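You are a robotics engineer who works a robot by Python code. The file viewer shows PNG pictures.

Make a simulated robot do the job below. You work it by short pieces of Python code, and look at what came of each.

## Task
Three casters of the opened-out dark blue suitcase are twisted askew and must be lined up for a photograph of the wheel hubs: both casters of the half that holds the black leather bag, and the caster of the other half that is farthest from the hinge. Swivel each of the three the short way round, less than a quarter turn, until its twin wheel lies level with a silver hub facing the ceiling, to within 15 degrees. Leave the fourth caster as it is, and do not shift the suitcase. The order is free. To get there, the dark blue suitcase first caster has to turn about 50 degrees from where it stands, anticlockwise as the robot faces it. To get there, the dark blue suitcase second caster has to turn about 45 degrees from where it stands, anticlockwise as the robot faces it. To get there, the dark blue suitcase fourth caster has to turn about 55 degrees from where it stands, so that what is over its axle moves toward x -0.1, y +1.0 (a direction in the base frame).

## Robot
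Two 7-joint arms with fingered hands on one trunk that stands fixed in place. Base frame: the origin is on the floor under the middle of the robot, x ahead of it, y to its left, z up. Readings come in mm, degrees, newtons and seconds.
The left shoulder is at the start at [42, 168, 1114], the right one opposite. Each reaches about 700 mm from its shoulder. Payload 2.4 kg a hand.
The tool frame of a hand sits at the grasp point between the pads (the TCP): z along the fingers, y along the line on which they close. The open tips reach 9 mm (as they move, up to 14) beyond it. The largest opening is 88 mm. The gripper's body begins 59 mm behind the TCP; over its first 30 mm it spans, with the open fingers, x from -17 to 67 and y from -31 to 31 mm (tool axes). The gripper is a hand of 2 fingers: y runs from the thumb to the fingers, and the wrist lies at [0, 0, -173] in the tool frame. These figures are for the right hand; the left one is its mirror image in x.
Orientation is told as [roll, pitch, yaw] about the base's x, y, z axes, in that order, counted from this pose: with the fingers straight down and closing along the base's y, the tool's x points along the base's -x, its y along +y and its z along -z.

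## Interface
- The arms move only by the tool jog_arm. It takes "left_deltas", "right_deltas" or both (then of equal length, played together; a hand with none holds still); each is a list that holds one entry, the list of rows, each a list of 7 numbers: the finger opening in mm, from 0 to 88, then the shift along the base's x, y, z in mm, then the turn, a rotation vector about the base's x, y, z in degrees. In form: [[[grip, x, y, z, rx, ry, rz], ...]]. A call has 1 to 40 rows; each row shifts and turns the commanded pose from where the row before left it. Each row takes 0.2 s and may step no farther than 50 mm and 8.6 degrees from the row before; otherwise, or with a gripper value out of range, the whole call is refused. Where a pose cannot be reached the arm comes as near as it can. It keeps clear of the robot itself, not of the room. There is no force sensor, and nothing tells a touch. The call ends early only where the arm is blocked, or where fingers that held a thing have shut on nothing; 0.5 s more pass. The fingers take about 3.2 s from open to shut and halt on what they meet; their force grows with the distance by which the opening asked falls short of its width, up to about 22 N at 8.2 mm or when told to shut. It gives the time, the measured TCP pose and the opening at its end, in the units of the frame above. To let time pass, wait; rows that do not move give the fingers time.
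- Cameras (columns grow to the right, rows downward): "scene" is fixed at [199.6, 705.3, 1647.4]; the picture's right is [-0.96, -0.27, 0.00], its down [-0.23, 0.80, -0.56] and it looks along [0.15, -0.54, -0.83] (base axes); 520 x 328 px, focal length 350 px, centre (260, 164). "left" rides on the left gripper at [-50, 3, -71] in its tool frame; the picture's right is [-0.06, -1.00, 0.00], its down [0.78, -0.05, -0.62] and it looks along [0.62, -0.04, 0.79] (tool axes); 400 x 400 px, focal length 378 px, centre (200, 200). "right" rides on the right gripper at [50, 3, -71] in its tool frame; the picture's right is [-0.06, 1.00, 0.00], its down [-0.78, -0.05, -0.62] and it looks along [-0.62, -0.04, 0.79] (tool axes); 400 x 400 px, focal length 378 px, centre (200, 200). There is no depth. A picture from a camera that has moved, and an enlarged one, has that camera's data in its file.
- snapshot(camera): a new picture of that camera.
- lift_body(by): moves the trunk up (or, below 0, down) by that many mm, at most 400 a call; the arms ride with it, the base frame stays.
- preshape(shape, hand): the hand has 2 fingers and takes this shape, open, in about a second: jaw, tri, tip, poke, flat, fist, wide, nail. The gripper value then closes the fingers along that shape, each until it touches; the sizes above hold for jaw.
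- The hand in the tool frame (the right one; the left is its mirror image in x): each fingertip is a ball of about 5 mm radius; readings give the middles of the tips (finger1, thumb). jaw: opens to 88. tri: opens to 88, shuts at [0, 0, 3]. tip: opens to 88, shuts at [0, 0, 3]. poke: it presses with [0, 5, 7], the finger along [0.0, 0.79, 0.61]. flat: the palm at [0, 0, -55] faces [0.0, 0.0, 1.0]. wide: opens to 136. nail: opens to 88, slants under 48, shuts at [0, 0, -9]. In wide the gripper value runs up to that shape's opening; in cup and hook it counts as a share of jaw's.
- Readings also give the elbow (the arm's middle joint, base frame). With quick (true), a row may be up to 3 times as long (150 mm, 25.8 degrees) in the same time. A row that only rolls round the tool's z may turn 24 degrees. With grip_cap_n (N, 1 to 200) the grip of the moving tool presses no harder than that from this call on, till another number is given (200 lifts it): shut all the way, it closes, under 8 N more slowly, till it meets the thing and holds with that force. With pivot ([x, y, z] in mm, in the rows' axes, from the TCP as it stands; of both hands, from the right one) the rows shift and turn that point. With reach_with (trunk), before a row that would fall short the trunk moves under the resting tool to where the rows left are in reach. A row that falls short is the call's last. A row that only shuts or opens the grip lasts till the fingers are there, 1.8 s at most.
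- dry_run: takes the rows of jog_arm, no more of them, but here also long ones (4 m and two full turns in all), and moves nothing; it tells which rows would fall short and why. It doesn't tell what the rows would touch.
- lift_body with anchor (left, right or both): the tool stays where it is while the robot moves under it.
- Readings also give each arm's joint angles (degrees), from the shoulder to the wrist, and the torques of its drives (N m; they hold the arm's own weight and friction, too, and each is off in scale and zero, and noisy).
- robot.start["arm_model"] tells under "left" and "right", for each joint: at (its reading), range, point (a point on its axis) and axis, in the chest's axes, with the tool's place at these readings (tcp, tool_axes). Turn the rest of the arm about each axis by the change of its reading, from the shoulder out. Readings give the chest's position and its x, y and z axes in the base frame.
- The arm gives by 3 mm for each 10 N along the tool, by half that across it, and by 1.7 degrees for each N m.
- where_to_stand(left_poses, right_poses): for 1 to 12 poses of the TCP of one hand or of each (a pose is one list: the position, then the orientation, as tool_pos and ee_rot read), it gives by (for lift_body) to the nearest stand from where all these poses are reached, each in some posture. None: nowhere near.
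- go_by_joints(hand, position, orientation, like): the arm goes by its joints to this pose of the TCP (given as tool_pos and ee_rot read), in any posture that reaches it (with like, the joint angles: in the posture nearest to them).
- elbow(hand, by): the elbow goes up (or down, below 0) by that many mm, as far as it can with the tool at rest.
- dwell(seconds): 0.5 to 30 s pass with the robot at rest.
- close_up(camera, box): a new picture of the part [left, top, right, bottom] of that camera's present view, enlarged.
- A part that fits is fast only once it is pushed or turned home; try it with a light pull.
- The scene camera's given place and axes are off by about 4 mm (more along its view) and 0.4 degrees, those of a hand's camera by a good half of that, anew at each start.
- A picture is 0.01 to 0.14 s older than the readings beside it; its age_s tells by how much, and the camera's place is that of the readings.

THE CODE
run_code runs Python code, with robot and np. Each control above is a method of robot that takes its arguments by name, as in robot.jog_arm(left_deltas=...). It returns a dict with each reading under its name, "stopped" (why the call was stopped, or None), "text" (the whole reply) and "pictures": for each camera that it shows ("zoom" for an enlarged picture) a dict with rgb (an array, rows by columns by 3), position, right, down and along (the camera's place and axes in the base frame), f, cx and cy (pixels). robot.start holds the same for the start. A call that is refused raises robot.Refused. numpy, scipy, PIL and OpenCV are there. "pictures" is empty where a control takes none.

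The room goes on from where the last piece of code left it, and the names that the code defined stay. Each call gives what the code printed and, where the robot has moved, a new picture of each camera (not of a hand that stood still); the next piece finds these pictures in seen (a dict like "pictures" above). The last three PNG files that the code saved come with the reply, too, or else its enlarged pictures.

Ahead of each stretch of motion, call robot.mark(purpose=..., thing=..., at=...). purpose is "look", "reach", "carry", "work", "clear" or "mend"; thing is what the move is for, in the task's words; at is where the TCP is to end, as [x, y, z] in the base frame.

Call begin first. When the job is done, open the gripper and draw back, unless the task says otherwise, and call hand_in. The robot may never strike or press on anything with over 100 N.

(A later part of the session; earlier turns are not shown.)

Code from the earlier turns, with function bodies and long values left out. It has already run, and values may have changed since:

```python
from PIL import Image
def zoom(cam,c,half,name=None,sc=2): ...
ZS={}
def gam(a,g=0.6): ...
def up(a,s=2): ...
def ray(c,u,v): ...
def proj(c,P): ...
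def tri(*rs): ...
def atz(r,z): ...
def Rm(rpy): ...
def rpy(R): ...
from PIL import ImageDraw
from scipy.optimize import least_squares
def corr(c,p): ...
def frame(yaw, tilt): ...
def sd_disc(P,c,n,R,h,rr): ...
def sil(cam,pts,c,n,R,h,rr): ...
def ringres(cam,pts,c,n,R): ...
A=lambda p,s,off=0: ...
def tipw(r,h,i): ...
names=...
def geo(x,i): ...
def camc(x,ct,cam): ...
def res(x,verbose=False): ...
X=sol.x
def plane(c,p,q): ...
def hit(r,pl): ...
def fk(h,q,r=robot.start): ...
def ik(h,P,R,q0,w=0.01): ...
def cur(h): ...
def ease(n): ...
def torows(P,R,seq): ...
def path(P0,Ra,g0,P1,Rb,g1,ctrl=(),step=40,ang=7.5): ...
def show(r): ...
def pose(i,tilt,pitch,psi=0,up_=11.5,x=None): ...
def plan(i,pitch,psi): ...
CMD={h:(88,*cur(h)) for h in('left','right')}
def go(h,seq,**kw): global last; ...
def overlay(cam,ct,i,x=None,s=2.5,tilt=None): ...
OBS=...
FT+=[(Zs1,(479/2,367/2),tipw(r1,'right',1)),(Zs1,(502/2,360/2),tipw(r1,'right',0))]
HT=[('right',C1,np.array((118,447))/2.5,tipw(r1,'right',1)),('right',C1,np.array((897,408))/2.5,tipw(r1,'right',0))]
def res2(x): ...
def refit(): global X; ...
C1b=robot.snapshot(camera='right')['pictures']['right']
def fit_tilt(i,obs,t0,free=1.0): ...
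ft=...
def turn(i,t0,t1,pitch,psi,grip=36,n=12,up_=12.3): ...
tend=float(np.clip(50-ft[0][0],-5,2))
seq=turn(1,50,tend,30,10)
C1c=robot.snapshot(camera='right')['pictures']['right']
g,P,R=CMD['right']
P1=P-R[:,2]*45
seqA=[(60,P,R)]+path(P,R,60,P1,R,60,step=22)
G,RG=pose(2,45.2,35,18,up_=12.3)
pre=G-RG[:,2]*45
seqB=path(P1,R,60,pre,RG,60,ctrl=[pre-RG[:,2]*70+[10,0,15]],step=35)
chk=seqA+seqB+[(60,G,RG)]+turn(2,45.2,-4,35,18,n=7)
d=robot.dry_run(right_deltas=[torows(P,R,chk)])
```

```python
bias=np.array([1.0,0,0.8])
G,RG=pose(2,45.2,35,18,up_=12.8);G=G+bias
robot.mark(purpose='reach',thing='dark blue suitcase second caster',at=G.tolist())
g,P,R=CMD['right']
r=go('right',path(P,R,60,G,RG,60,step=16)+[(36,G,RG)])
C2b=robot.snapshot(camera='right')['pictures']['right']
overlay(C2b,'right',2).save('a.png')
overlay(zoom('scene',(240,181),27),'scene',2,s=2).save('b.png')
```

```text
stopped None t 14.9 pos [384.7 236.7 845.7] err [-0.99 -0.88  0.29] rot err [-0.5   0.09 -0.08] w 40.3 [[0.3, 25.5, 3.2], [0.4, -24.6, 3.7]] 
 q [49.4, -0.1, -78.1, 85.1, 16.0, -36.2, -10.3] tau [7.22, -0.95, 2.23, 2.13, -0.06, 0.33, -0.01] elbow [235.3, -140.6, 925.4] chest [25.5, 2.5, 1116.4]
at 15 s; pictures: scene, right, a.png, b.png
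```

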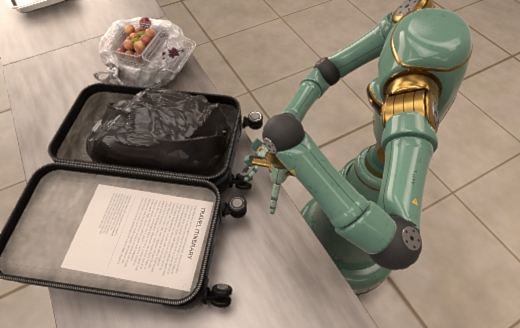

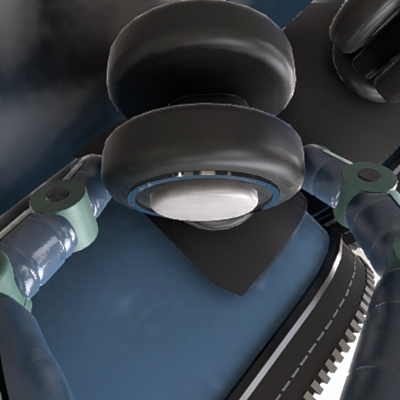

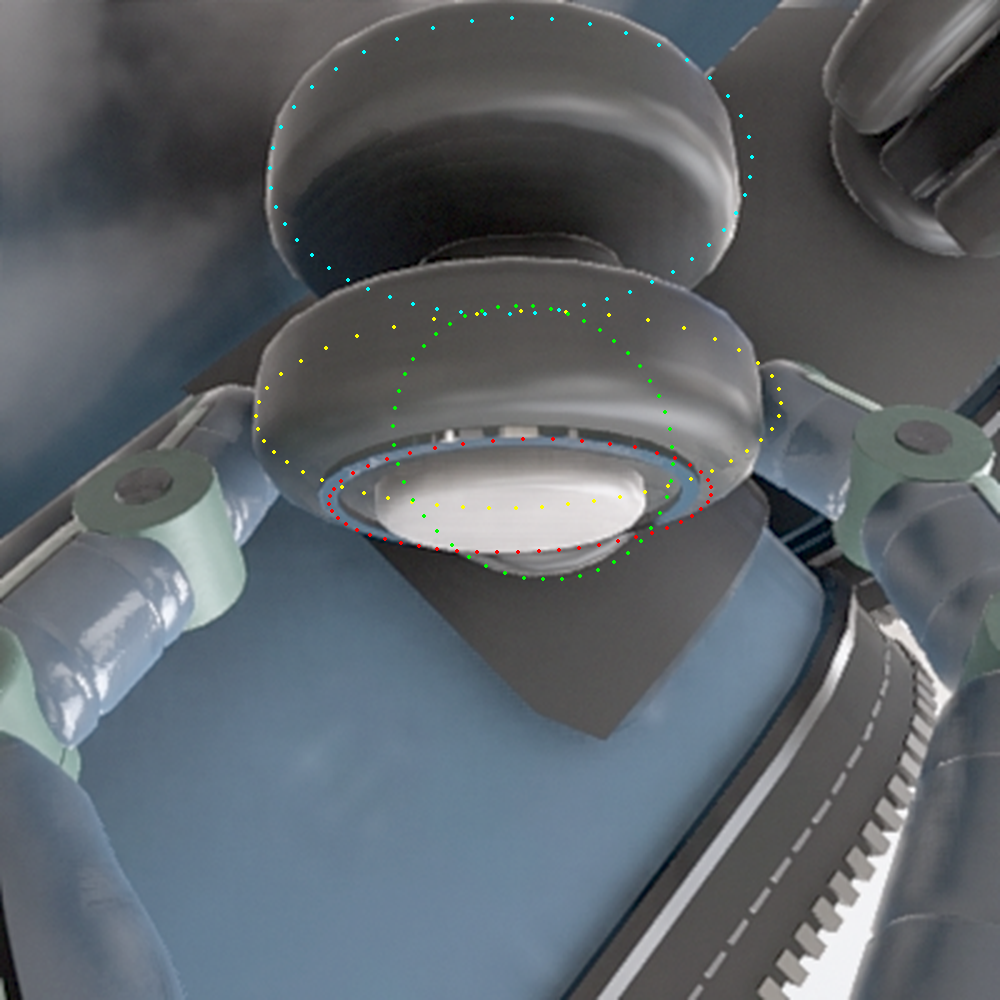

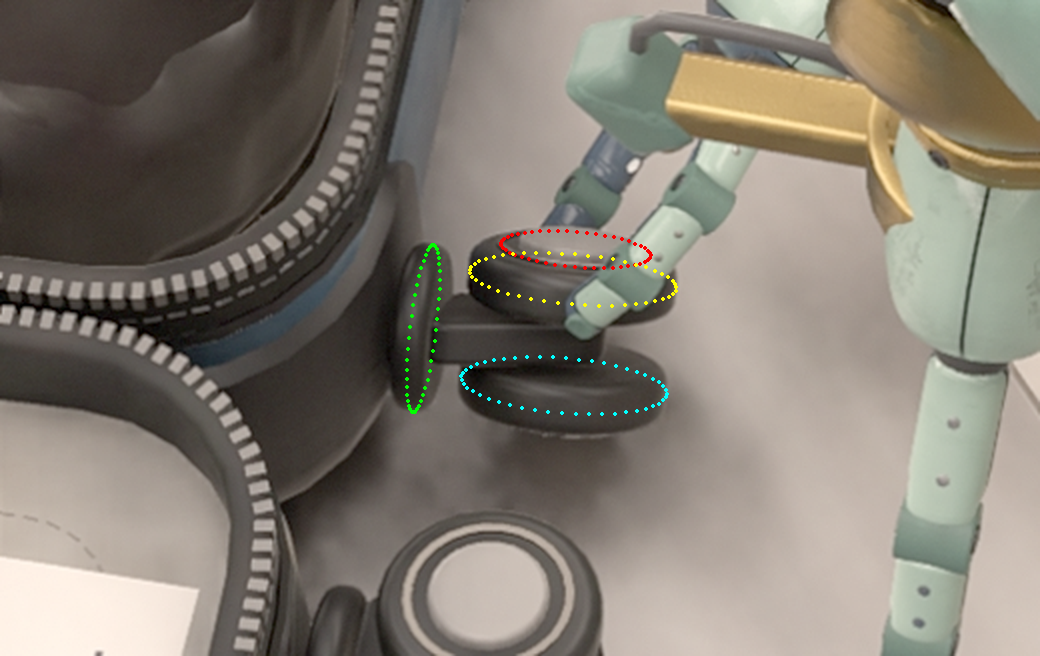

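```python
seq=[(g,p+bias,r_) for g,p,r_ in turn(2,45.2,-0.5,35,18,n=11,up_=12.8)]
robot.mark(purpose='work',thing='dark blue suitcase second caster',at=seq[-1][1].tolist())
r=go('right',seq)
C2c=robot.snapshot(camera='right')['pictures']['right']
overlay(C2c,'right',2,tilt=0).save('a.png')
overlay(zoom('scene',(240,181),27),'scene',2,s=2,tilt=0).save('b.png')
```

```text
stopped None t 17.5 pos [382.7 242.8 857.2] err [-2.17 -0.46 -0.38] rot err [-0.12  0.21  0.08] w 40.4 [[0.3, 25.5, 3.2], [0.3, -25.3, 2.9]] 
 q [68.9, -19.7, -87.7, 70.3, 31.4, -76.8, -24.2] tau [6.74, -1.16, 1.24, 0.77, 0.3, -0.07, -0.09] elbow [261.9, -49.3, 1007.6] chest [25.5, 2.7, 1115.4]
at 18 s; pictures: scene, right, a.png, b.png
```

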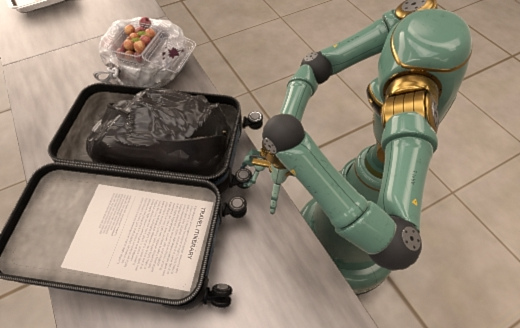

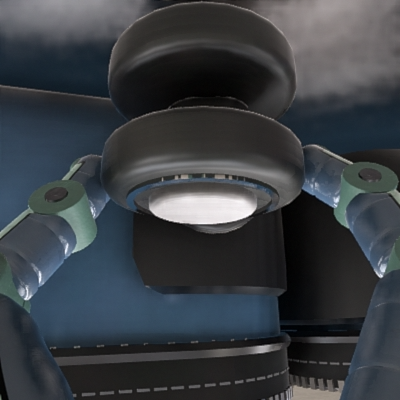

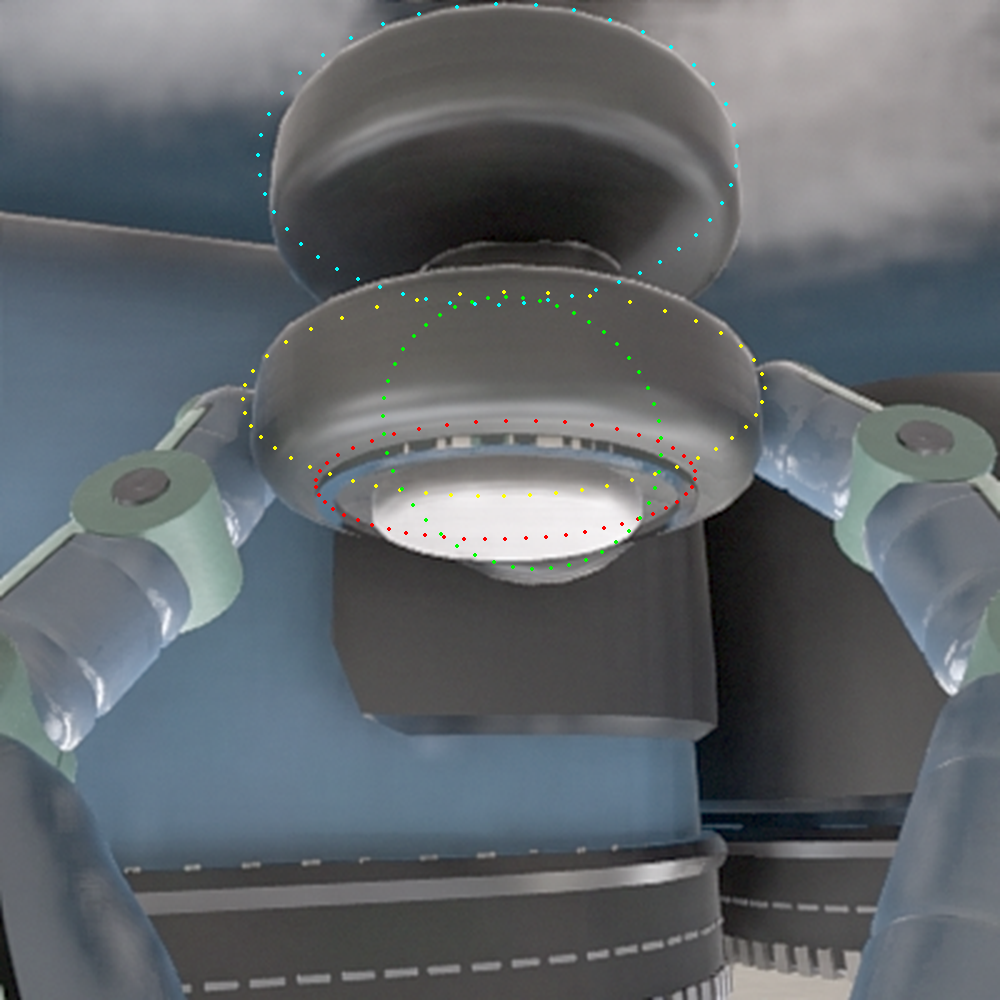

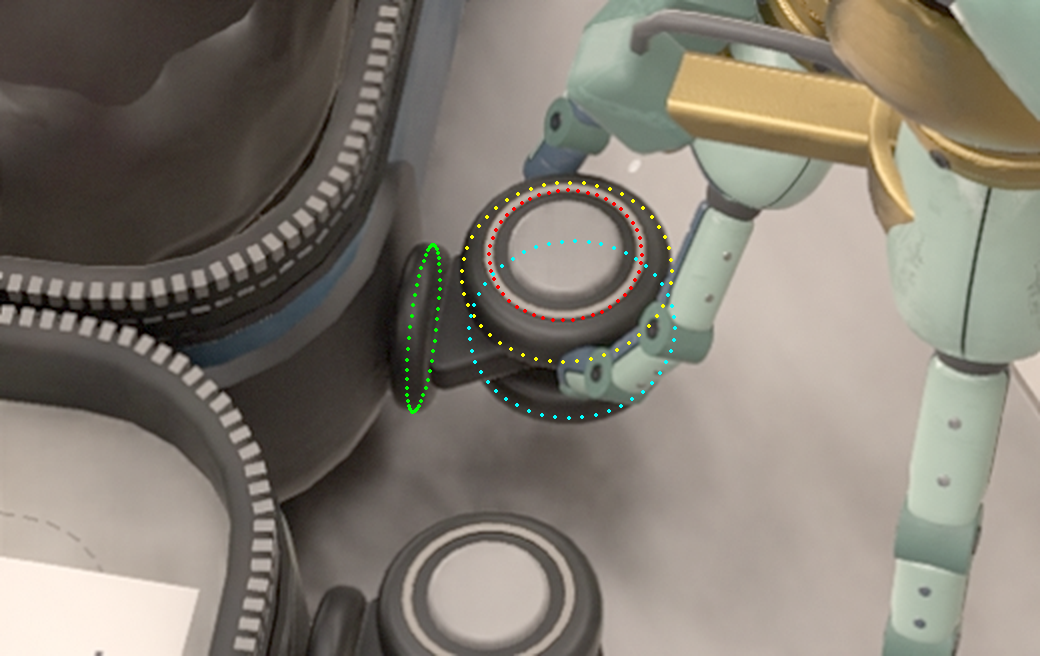

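```python
g,P,R=CMD['right']
P1=np.array([325,150,950.])
seqA=[(60,P,R)]+path(P,R,60,P1,R,80,ctrl=[P-R[:,2]*50,P-R[:,2]*95],step=28)
dA=robot.dry_run(right_deltas=[torows(P,R,seqA)]);print(dA['text'])
g,P,R=CMD['left']
t4=geo(X,4)[0]['t4']
G,RG=pose(4,t4,40,0,up_=12.8);pre=G-RG[:,2]*48
seqB=path(P,R,88,pre,RG,62,ctrl=[pre-RG[:,2]*60],step=38)
dB=robot.dry_run(left_deltas=[torows(P,R,seqB+[(60,G,RG)]+turn(4,t4,-4,40,0,n=9))]);print(dB['text'])
if 'every row' in dA['text']:
    robot.mark(purpose='clear',thing='dark blue suitcase second caster',at=P1.tolist())
    go('right',seqA)
    if 'every row' in dB['text']:
        robot.mark(purpose='reach',thing='dark blue suitcase fourth caster',at=G.tolist())
        r4=go('left',seqB)
        C4=robot.snapshot(camera='left')['pictures']['left']
        overlay(C4,'left',4).save('a.png')
        print([proj(C4,tipw(r4,'left',k))*2.5 for k in(0,1)])
        Z2e=zoom('scene',(240,181),27);overlay(Z2e,'scene',2,s=2,tilt=0).save('b.png')
        Z4p=zoom('scene',(226,285),27);im=overlay(Z4p,'scene',4,s=2);d=ImageDraw.Draw(im)
        for k in(0,1):
            u,v=proj(camc(X,'scene',Z4p),tipw(r4,'left',k))*2;d.ellipse([u-3,v-3,u+3,v+3],outline='red');print(u,v)
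        im.save('c.png')
```

```text
every row is in reach
right fingertips at the last pose, as now bent (base frame): [[314.0, 173.0, 946.0], [337.0, 127.0, 947.0]]
every row is in reach
left fingertips at the last pose, as now bent (base frame): [[335.0, 591.0, 864.0], [349.0, 493.0, 871.0]]
stopped None t 20.6 pos [324.  150.2 948.9] err [-1.   0.2 -1.1] rot err [-0.2   0.17  0.12] w 78.8 [[0.2, 46.3, 3.5], [-0.3, -45.3, 2.7]] 
 q [73.3, -3.1, -79.2, 112.9, 37.9, -103.0, -15.3] tau [7.35, -0.44, 3.0, 1.12, -0.07, 0.19, -0.05] elbow [294.2, -126.3, 1019.9] chest [25.8, 2.4, 1115.4]
stopped None t 23.9 pos [313.4 502.7 878.1] err [-2.15  0.85  2.63] rot err [-0.27  0.1  -0.05] w 61.3 [[-1.0, 36.5, 2.4], [0.2, -37.2, 4.0]] 
 q [-39.3, 59.8, 26.6, 117.8, -2.4, -62.9, 110.8] tau [0.68, 4.45, 3.08, 1.84, -0.18, 0.04, 0.0] elbow [-27.0, 410.5, 1008.0] chest [25.4, 2.5, 1115.8]
[array([ 95.53, 421.79]), array([882.79, 462.28])]
622.6099707546043 301.6684302406136
684.5181979513663 159.21406203434185
at 24 s; pictures: scene, right, left, a.png, b.png, c.png
```

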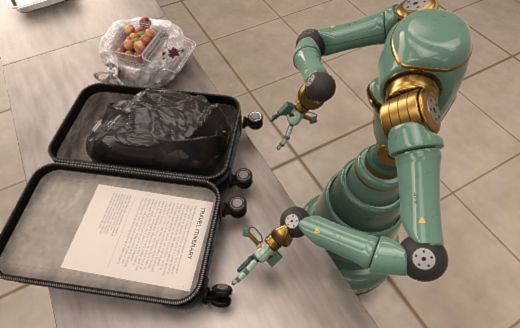

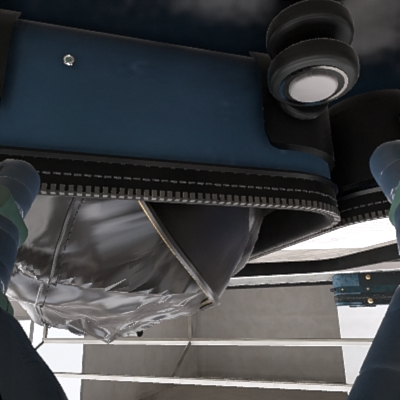

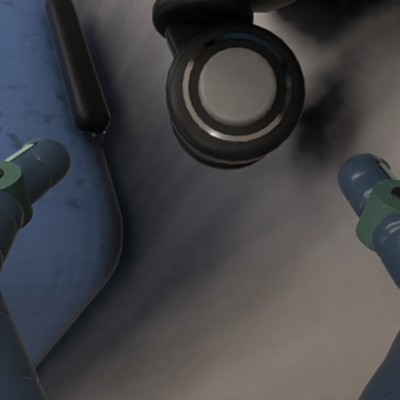

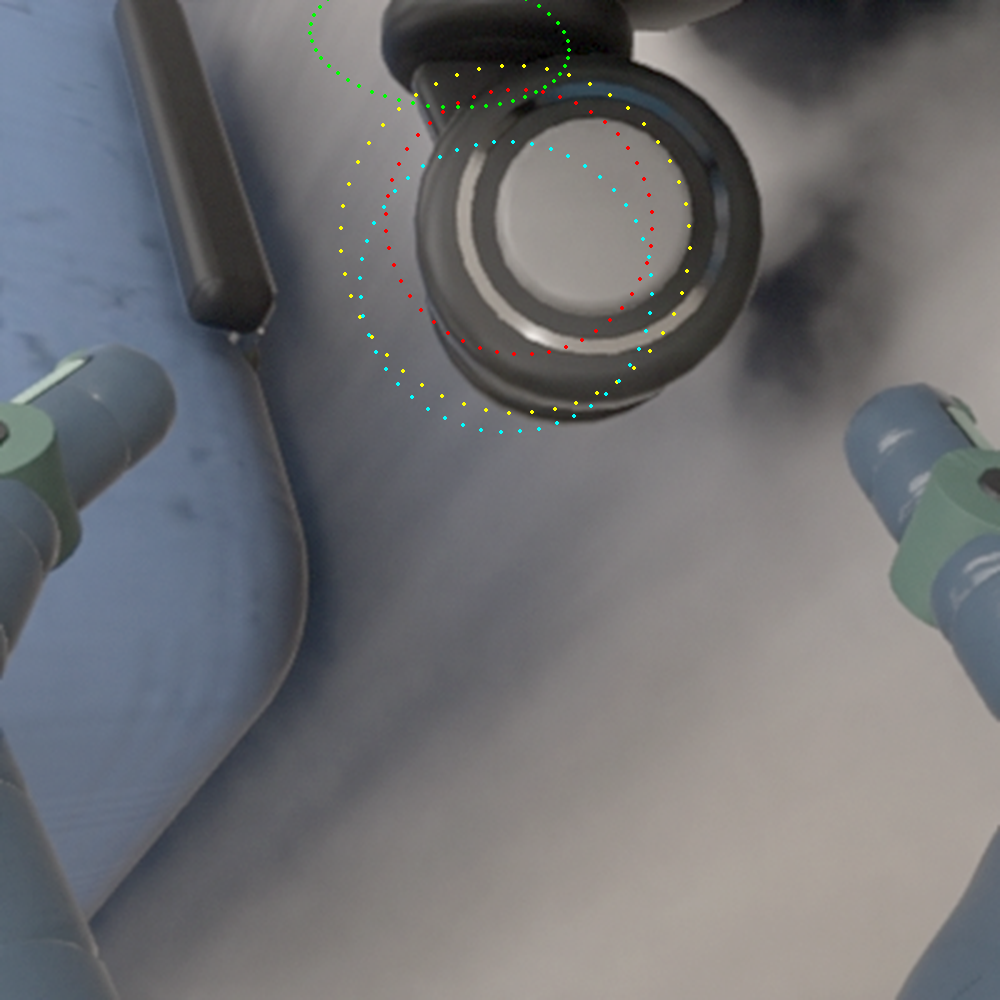

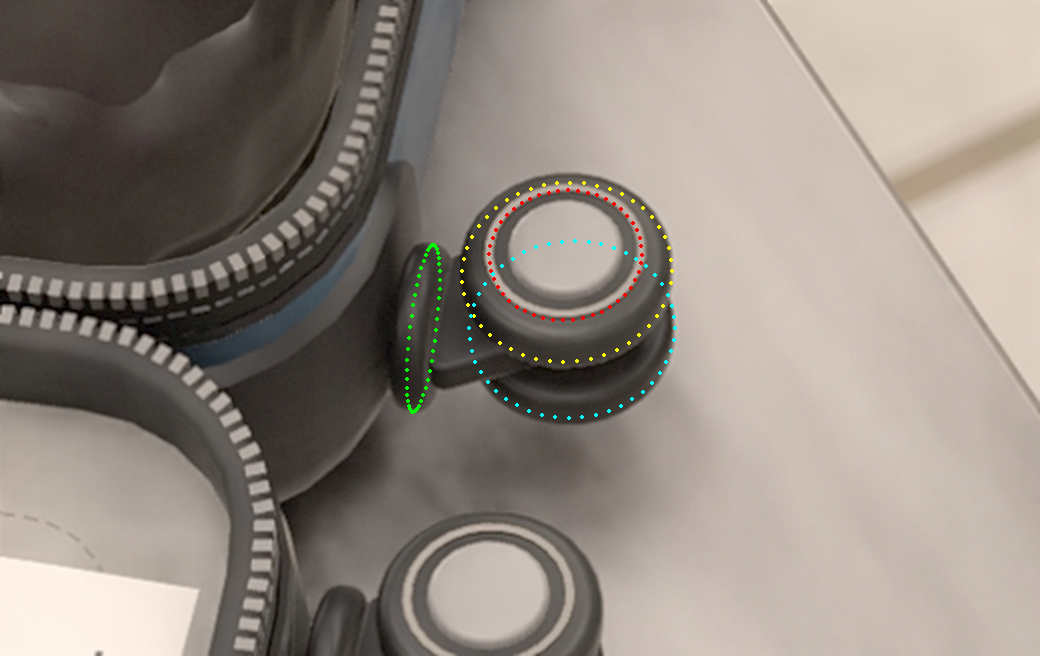

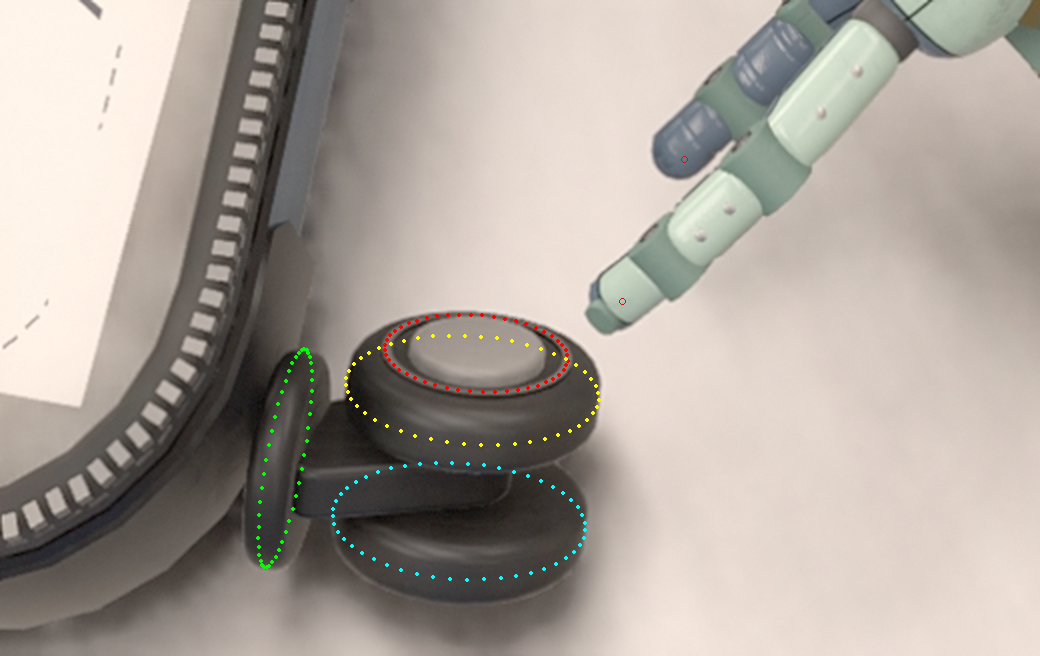

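```python
OBS+=[(4,'left',C4,'ring',A([(464,215),(473,265),(500,308),(540,337),(595,347),(650,335),(695,300),(722,215),(708,155),(665,108),(600,89),(545,97),(480,152)],2.5)),
(4,'left',C4,'up',A([(416,220),(426,285),(432,155),(640,66),(700,97),(745,155),(762,225),(748,295),(710,352),(655,387),(590,397),(520,382)],2.5)),
(4,'left',C4,'lo',A([(440,345),(480,390),(530,415),(580,422),(630,410)],2.5)),
(4,'left',C4,'base',A([(387,10),(381,42),(395,75),(631,35),(626,8)],2.5))]
HT+=[('left',C4,np.array((122,400))/2.5,tipw(r4,'left',0)),('left',C4,np.array((899,438))/2.5,tipw(r4,'left',1))]
FT+=[(Z4p,(680/2,152/2),tipw(r4,'left',1)),(Z4p,(617/2,299/2),tipw(r4,'left',0))]
Xold=X.copy()
refit()
overlay(C4,'left',4).save('a.png')
p,R=cur('left');print('cam in tool',R.T@(C4['position']-p), CMD['left'][2].T@(C4['position']-CMD['left'][1]))
c=camc(X,'left',C4);print('corr cam in tool',R.T@(c['position']-p))
print('other case',[atz(ray(c,u/2.5,v/2.5),815) for u,v in((305,600),(100,910),(230,100))])
print(fit_tilt(4,[o[1:] for o in OBS if o[1]=='left'],53,free=10))
print('fk',fk('left',r4['left_joint angles'],r4)[0],p,CMD['left'][1])
```

```text
1 right ring 0.11
1 right up 0.35
1 right lo 0.39
1 right base 0.31
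1 scene up 0.69
1 scene lo 0.69
1 scene base 0.52
2 scene up 0.46
2 scene lo 0.42
2 scene base 0.32
2 scene ring 0.56
3 scene ring 0.7
3 scene up 0.54
3 scene lo 0.49
3 scene base 1.08
4 scene ring 0.19
4 scene up 0.43
4 scene lo 0.52
4 scene base 0.46
1 right ring 0.33
1 right up 0.25
1 right lo 0.45
1 right base 0.22
4 left ring 0.19
4 left up 0.47
4 left lo 0.41
4 left base 0.28
{'R': 22.8, 'h': 5.0, 'rr': -1.4, 'off': 12.2, 'ringR': 16.9, 'ringH': 19.0, 'Rb': 18.7, 'hb': 3.8, 'L': 30.9, 'trail': 11.9, 'yaw': 8.2, 'x1': 442.5, 'y1': 54.9, 'z1': 843.7, 's2': 206.2, 's3': 294.3, 's4': 505.2, 't1': 50.4, 't2': 45.2, 't3': 4.2, 't4': 53.5, 'dz34': 5.2} [-0.81 -8.05  1.74  0.41 -0.45  0.4  -0.91  0.9   0.25  0.01 -0.34 -0.12 -2.65  1.94 -1.67 -0.09 -0.2  -0.17]
1 (array([442.48,  54.91, 843.69]), array([412.98,  43.03, 834.56]))
2 (array([413.09, 259.05, 843.69]), array([383.7 , 246.39, 835.28]))
3 (array([400.55, 346.21, 848.84]), array([371.65, 330.11, 847.98]))
4 (array([370.51, 554.92, 848.84]), array([340.93, 543.54, 839.32]))
[array([0.59, 4.38]), array([ 6.95, -1.89]), array([ 5.55, -0.08]), array([3.26, 1.88])]
cam in tool [-50.66   2.73 -69.64] [-49.58   5.93 -71.38]
corr cam in tool [-50.     5.35 -72.16]
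other case [array([261.19, 659.76, 815.  ]), array([105.66, 794.84, 815.  ]), array([408.59, 753.1 , 815.  ])]
(array([52.89,  0.01,  0.14, -0.32]), np.float64(0.32789703440206724))
fk [311.94 501.85 879.72] [313.4 502.7 878.1] [315.55 501.85 875.47]
at 24 s; pictures: a.png
```

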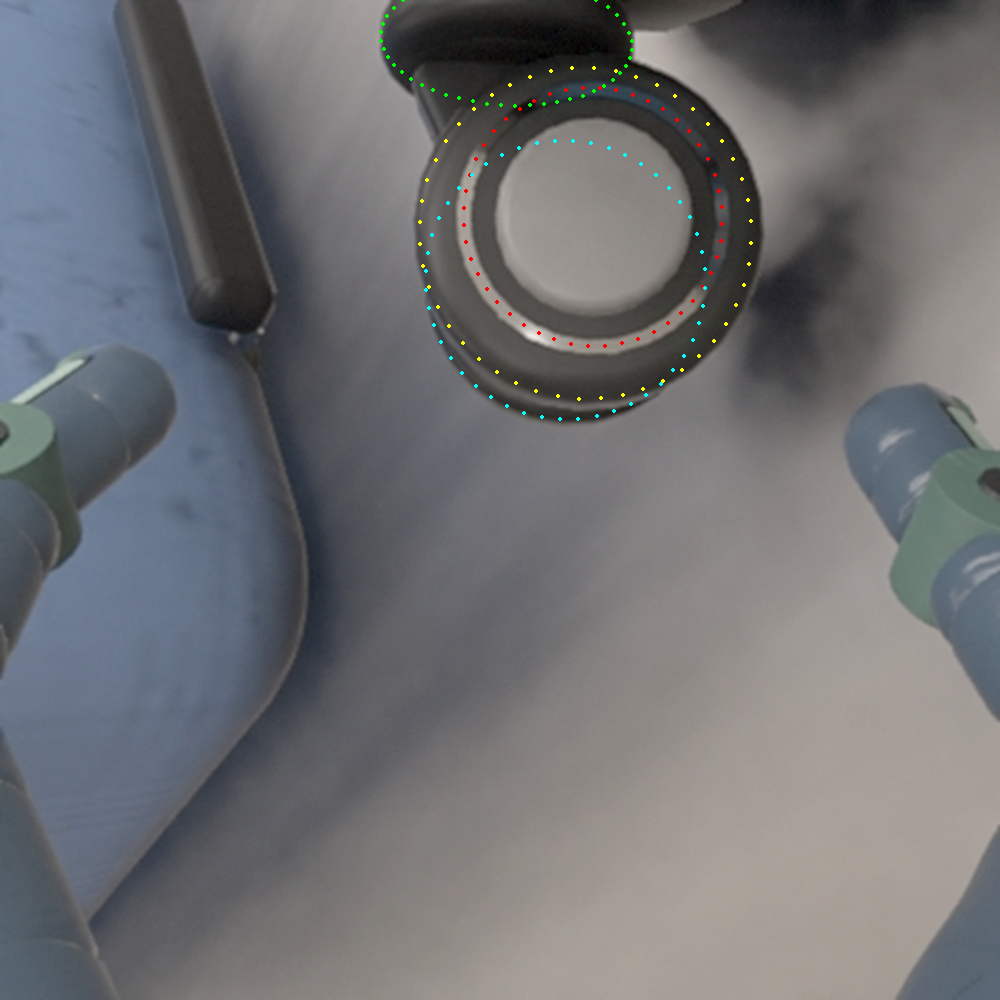

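```python
Xjoint=X.copy();X=Xold.copy();k=len(names)
p,R=cur('left')
tips=[p+R@np.array([0,36.0,3.3]),p+R@np.array([0,-36.8,3.3])]
def f(q):
    x=X.copy();x[k+12:k+15]=q;c=camc(x,'left',C4)
    return np.r_[(proj(c,tips[0])-HT[2][2])/2,(proj(c,tips[1])-HT[3][2])/2,q/3]
s=least_squares(f,[0,0,0.]);X[k+12:k+15]=s.x;print(s.x,s.fun)
ft=fit_tilt(4,[o[1:] for o in OBS if o[1]=='left'],53,free=15);print(ft)
print('B',geo(X,4)[1]+ft[0][1:],'joint',geo(Xjoint,4)[1])
ft2=fit_tilt(4,[o[1:] for o in OBS if o[0]==4],53,free=15);print(ft2,geo(X,4)[1]+ft2[0][1:])
for o in(ft,ft2):
    G,RG=pose(4,o[0][0],40,0,up_=12.8);G=G+o[0][1:];print(G,'in tool',R.T@(G-p),'thumb',G+RG@[0,-35,4],'knuckle',G+RG@[0,-41,-12])
```

```text
[-1.52  2.4   0.25] [-0.03 -0.12 -0.05  0.25 -0.51  0.8   0.08]
(array([52.66,  0.37, -1.7 , -9.33]), np.float64(0.34673247958054265))
B [370.42 555.2  845.92] joint [370.51 554.92 848.84]
(array([53.06,  0.81, -1.71, -9.1 ]), np.float64(0.44952011527344127)) [370.86 555.19 846.15]
[342.26 533.71 844.39] in tool [  1.36 -10.91  53.02] thumb [347.48 515.48 814.7 ] knuckle [339.21 500.77 817.36]
[342.7  533.72 844.5 ] in tool [  0.95 -10.85  53.21] thumb [347.89 515.69 814.68] knuckle [339.62 500.96 817.25]
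at 24 s; pictures: none, as the robot has not moved
```

```python
d4=(ft[0][1:]+ft2[0][1:])/2
X[names.index('dz34')]+=d4[2];X[names.index('s4')]+=d4[1];X[names.index('s3')]+=-4.2
p,R=cur('left');bias4=(CMD['left'][1]-p)*0.85+[0.3,0,0]
G,RG=pose(4,53,40,0,up_=12.8);G=G+bias4
robot.mark(purpose='reach',thing='dark blue suitcase fourth caster',at=G.tolist())
g,P,R=CMD['left']
r=go('left',path(P,R,62,G,RG,57,ctrl=[G-RG[:,2]*36],step=16)+[(36,G,RG)],grip_cap_n=15)
C4b=robot.snapshot(camera='left')['pictures']['left']
overlay(C4b,'left',4).save('a.png')
overlay(zoom('scene',(222,292),27),'scene',4,s=2).save('b.png')
```

```text
stopped None t 27.0 pos [343.6 531.9 844.1] err [-0.67 -1.11  1.94] rot err [ 0.07  0.14 -0.05] w 40.4 [[0.4, 26.5, 3.0], [-0.2, -24.5, 3.3]] 
 q [-25.5, 63.8, 11.4, 102.4, -4.2, -55.1, 115.3] tau [1.24, 5.93, 3.19, 1.22, -0.15, -0.25, 0.03] elbow [8.4, 413.0, 1003.3] chest [25.8, 2.5, 1115.4]
at 27 s; pictures: scene, left, a.png, b.png
```

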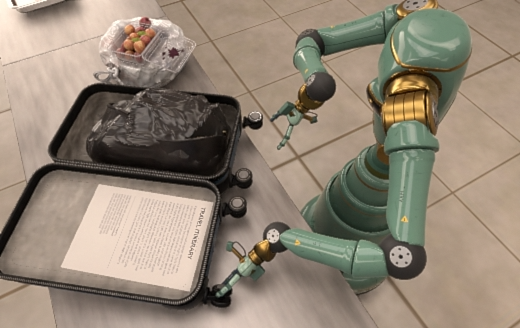

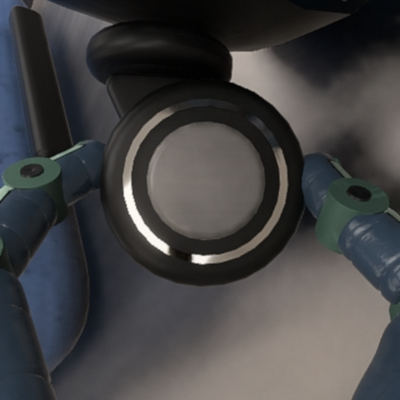

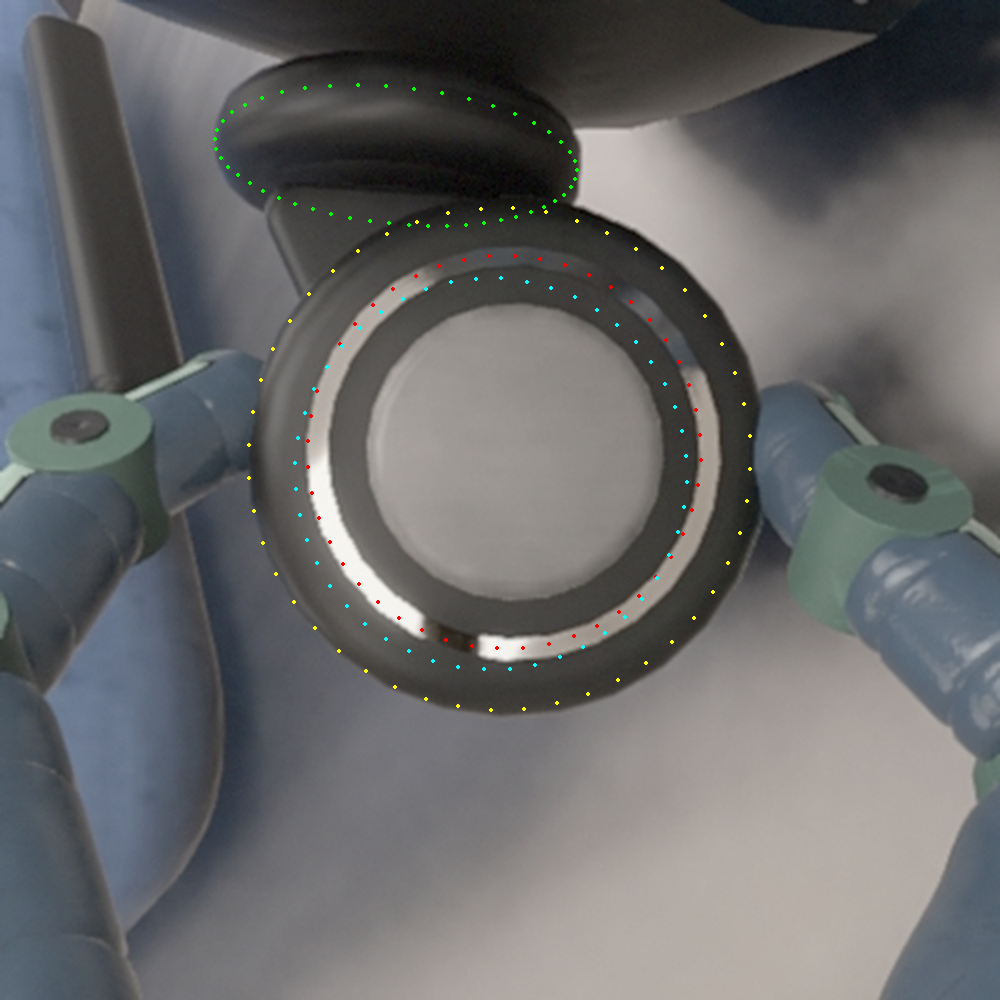

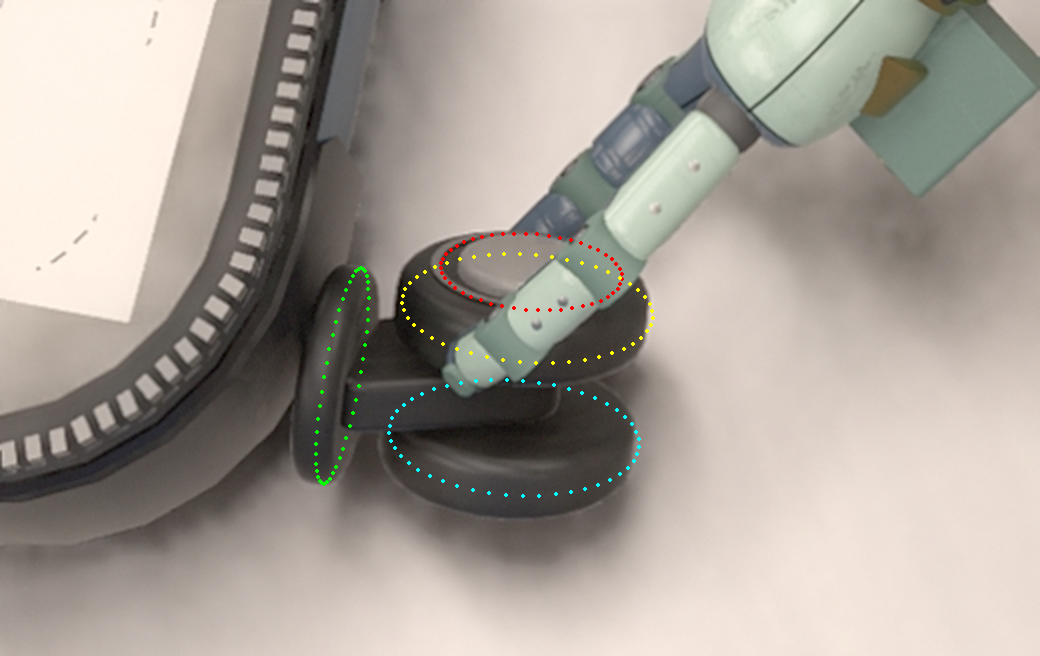

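```python
seq=[(g,p+bias4,r_) for g,p,r_ in turn(4,53,-1.5,40,0,n=13,up_=12.8)]
robot.mark(purpose='work',thing='dark blue suitcase fourth caster',at=seq[-1][1].tolist())
r=go('left',seq)
C4c=robot.snapshot(camera='left')['pictures']['left']
overlay(C4c,'left',4,tilt=0).save('a.png')
overlay(zoom('scene',(222,292),27),'scene',4,s=2,tilt=0).save('b.png')
```

```text
stopped None t 29.9 pos [343.8 539.5 859.4] err [0.37 0.64 2.5 ] rot err [ 0.06 -0.11 -0.2 ] w 40.1 [[0.4, 26.5, 3.0], [-0.2, -24.5, 3.3]] 
 q [-40.0, 70.4, 37.1, 84.6, 87.9, -40.1, 75.5] tau [0.69, 5.03, 2.23, 0.29, -0.04, -0.45, 0.08] elbow [6.7, 428.5, 1047.2] chest [25.8, 2.2, 1116.7]
at 30 s; pictures: scene, left, a.png, b.png
```

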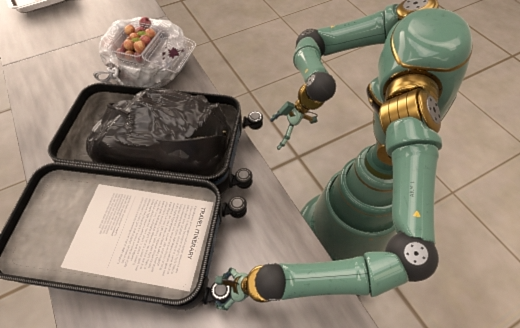

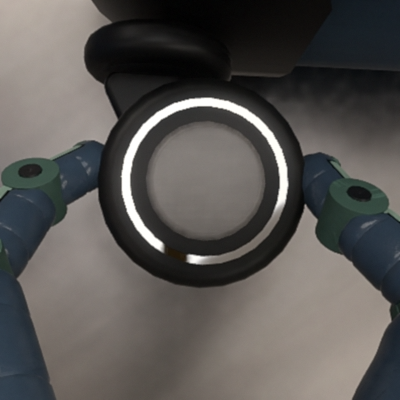

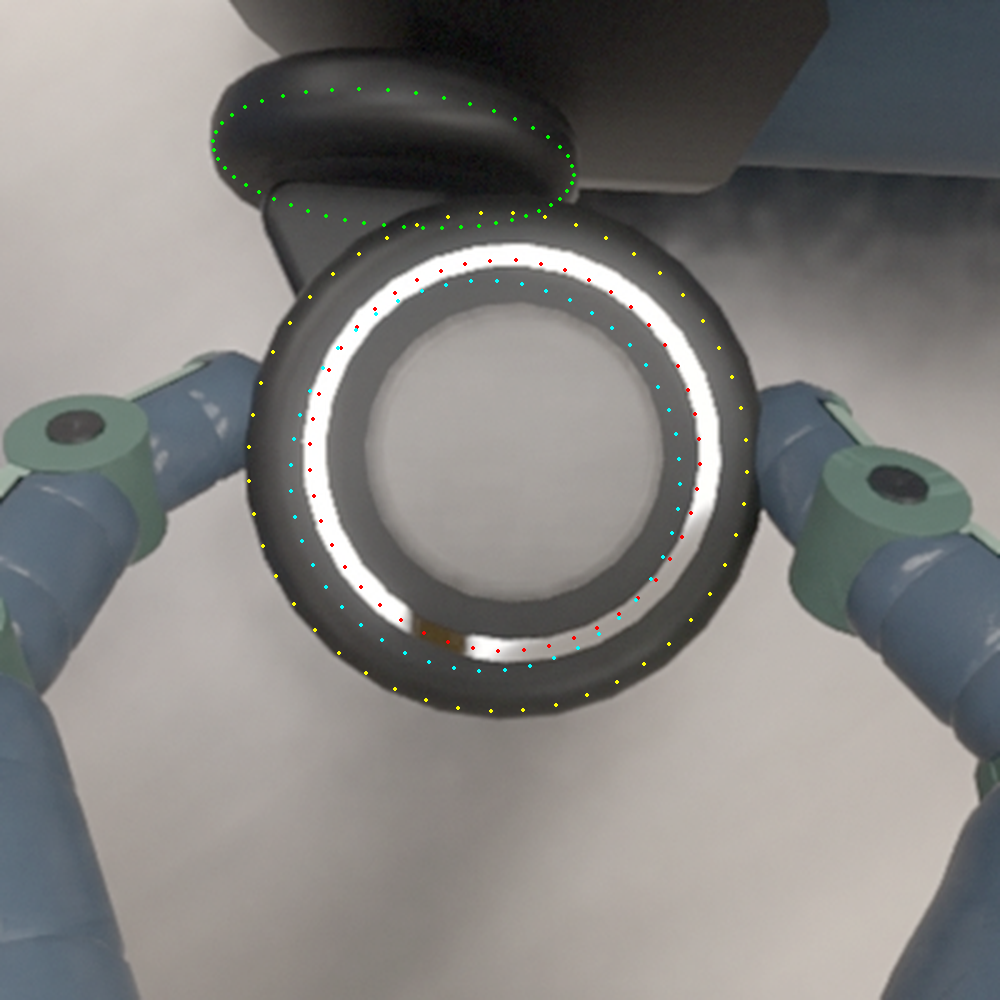

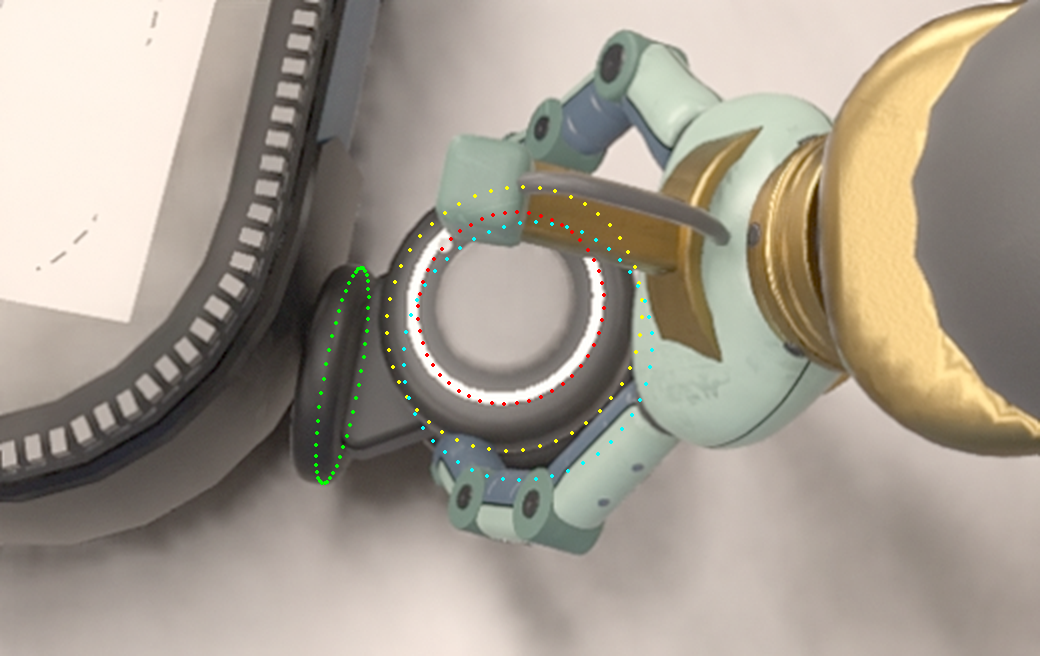

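```python
g,P,R=CMD['left']
P1=np.array([272,530,960.])
seqA=[(60,P,R)]+path(P,R,60,P1,R,84,ctrl=[P-R[:,2]*60],step=28)
dA=robot.dry_run(left_deltas=[torows(P,R,seqA)]);print(dA['text'])
if 'every row' in dA['text']:
    robot.mark(purpose='clear',thing='dark blue suitcase fourth caster',at=P1.tolist())
    go('left',seqA)
    ZE={i:zoom('scene',c,27) for i,c in {1:(251,123),2:(240,181),3:(234,207),4:(218,295)}.items()}
    up(gam(np.vstack([ZE[1]['rgb'],ZE[2]['rgb']]))).save('a.png')
    up(gam(np.vstack([ZE[3]['rgb'],ZE[4]['rgb']]))).save('b.png')
    df=[np.clip(np.abs(ZE[i]['rgb'].astype(int)-ZS[i]['rgb'])*3,0,255).astype(np.uint8) for i in(1,2,3,4)]
    Image.fromarray(np.vstack([np.hstack(df[:2]),np.hstack(df[2:])])).save('c.png')
```

```text
every row is in reach
left fingertips at the last pose, as now bent (base frame): [[269.0, 556.0, 959.0], [277.0, 506.0, 960.0]]
stopped None t 32.9 pos [270.3 530.6 963. ] err [-1.7  0.6  3. ] rot err [ 0.09  0.2  -0.13] w 82.6 [[0.3, 46.8, 3.1], [-0.9, -47.6, 3.4]] 
 q [-47.5, 55.7, 72.3, 102.8, 82.8, -68.9, 77.2] tau [-0.2, 5.42, 3.29, 1.05, 0.01, 0.2, 0.04] elbow [-58.3, 405.6, 1028.1] chest [24.8, 3.2, 1114.4]
at 33 s; pictures: scene, left, a.png, b.png, c.png
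```

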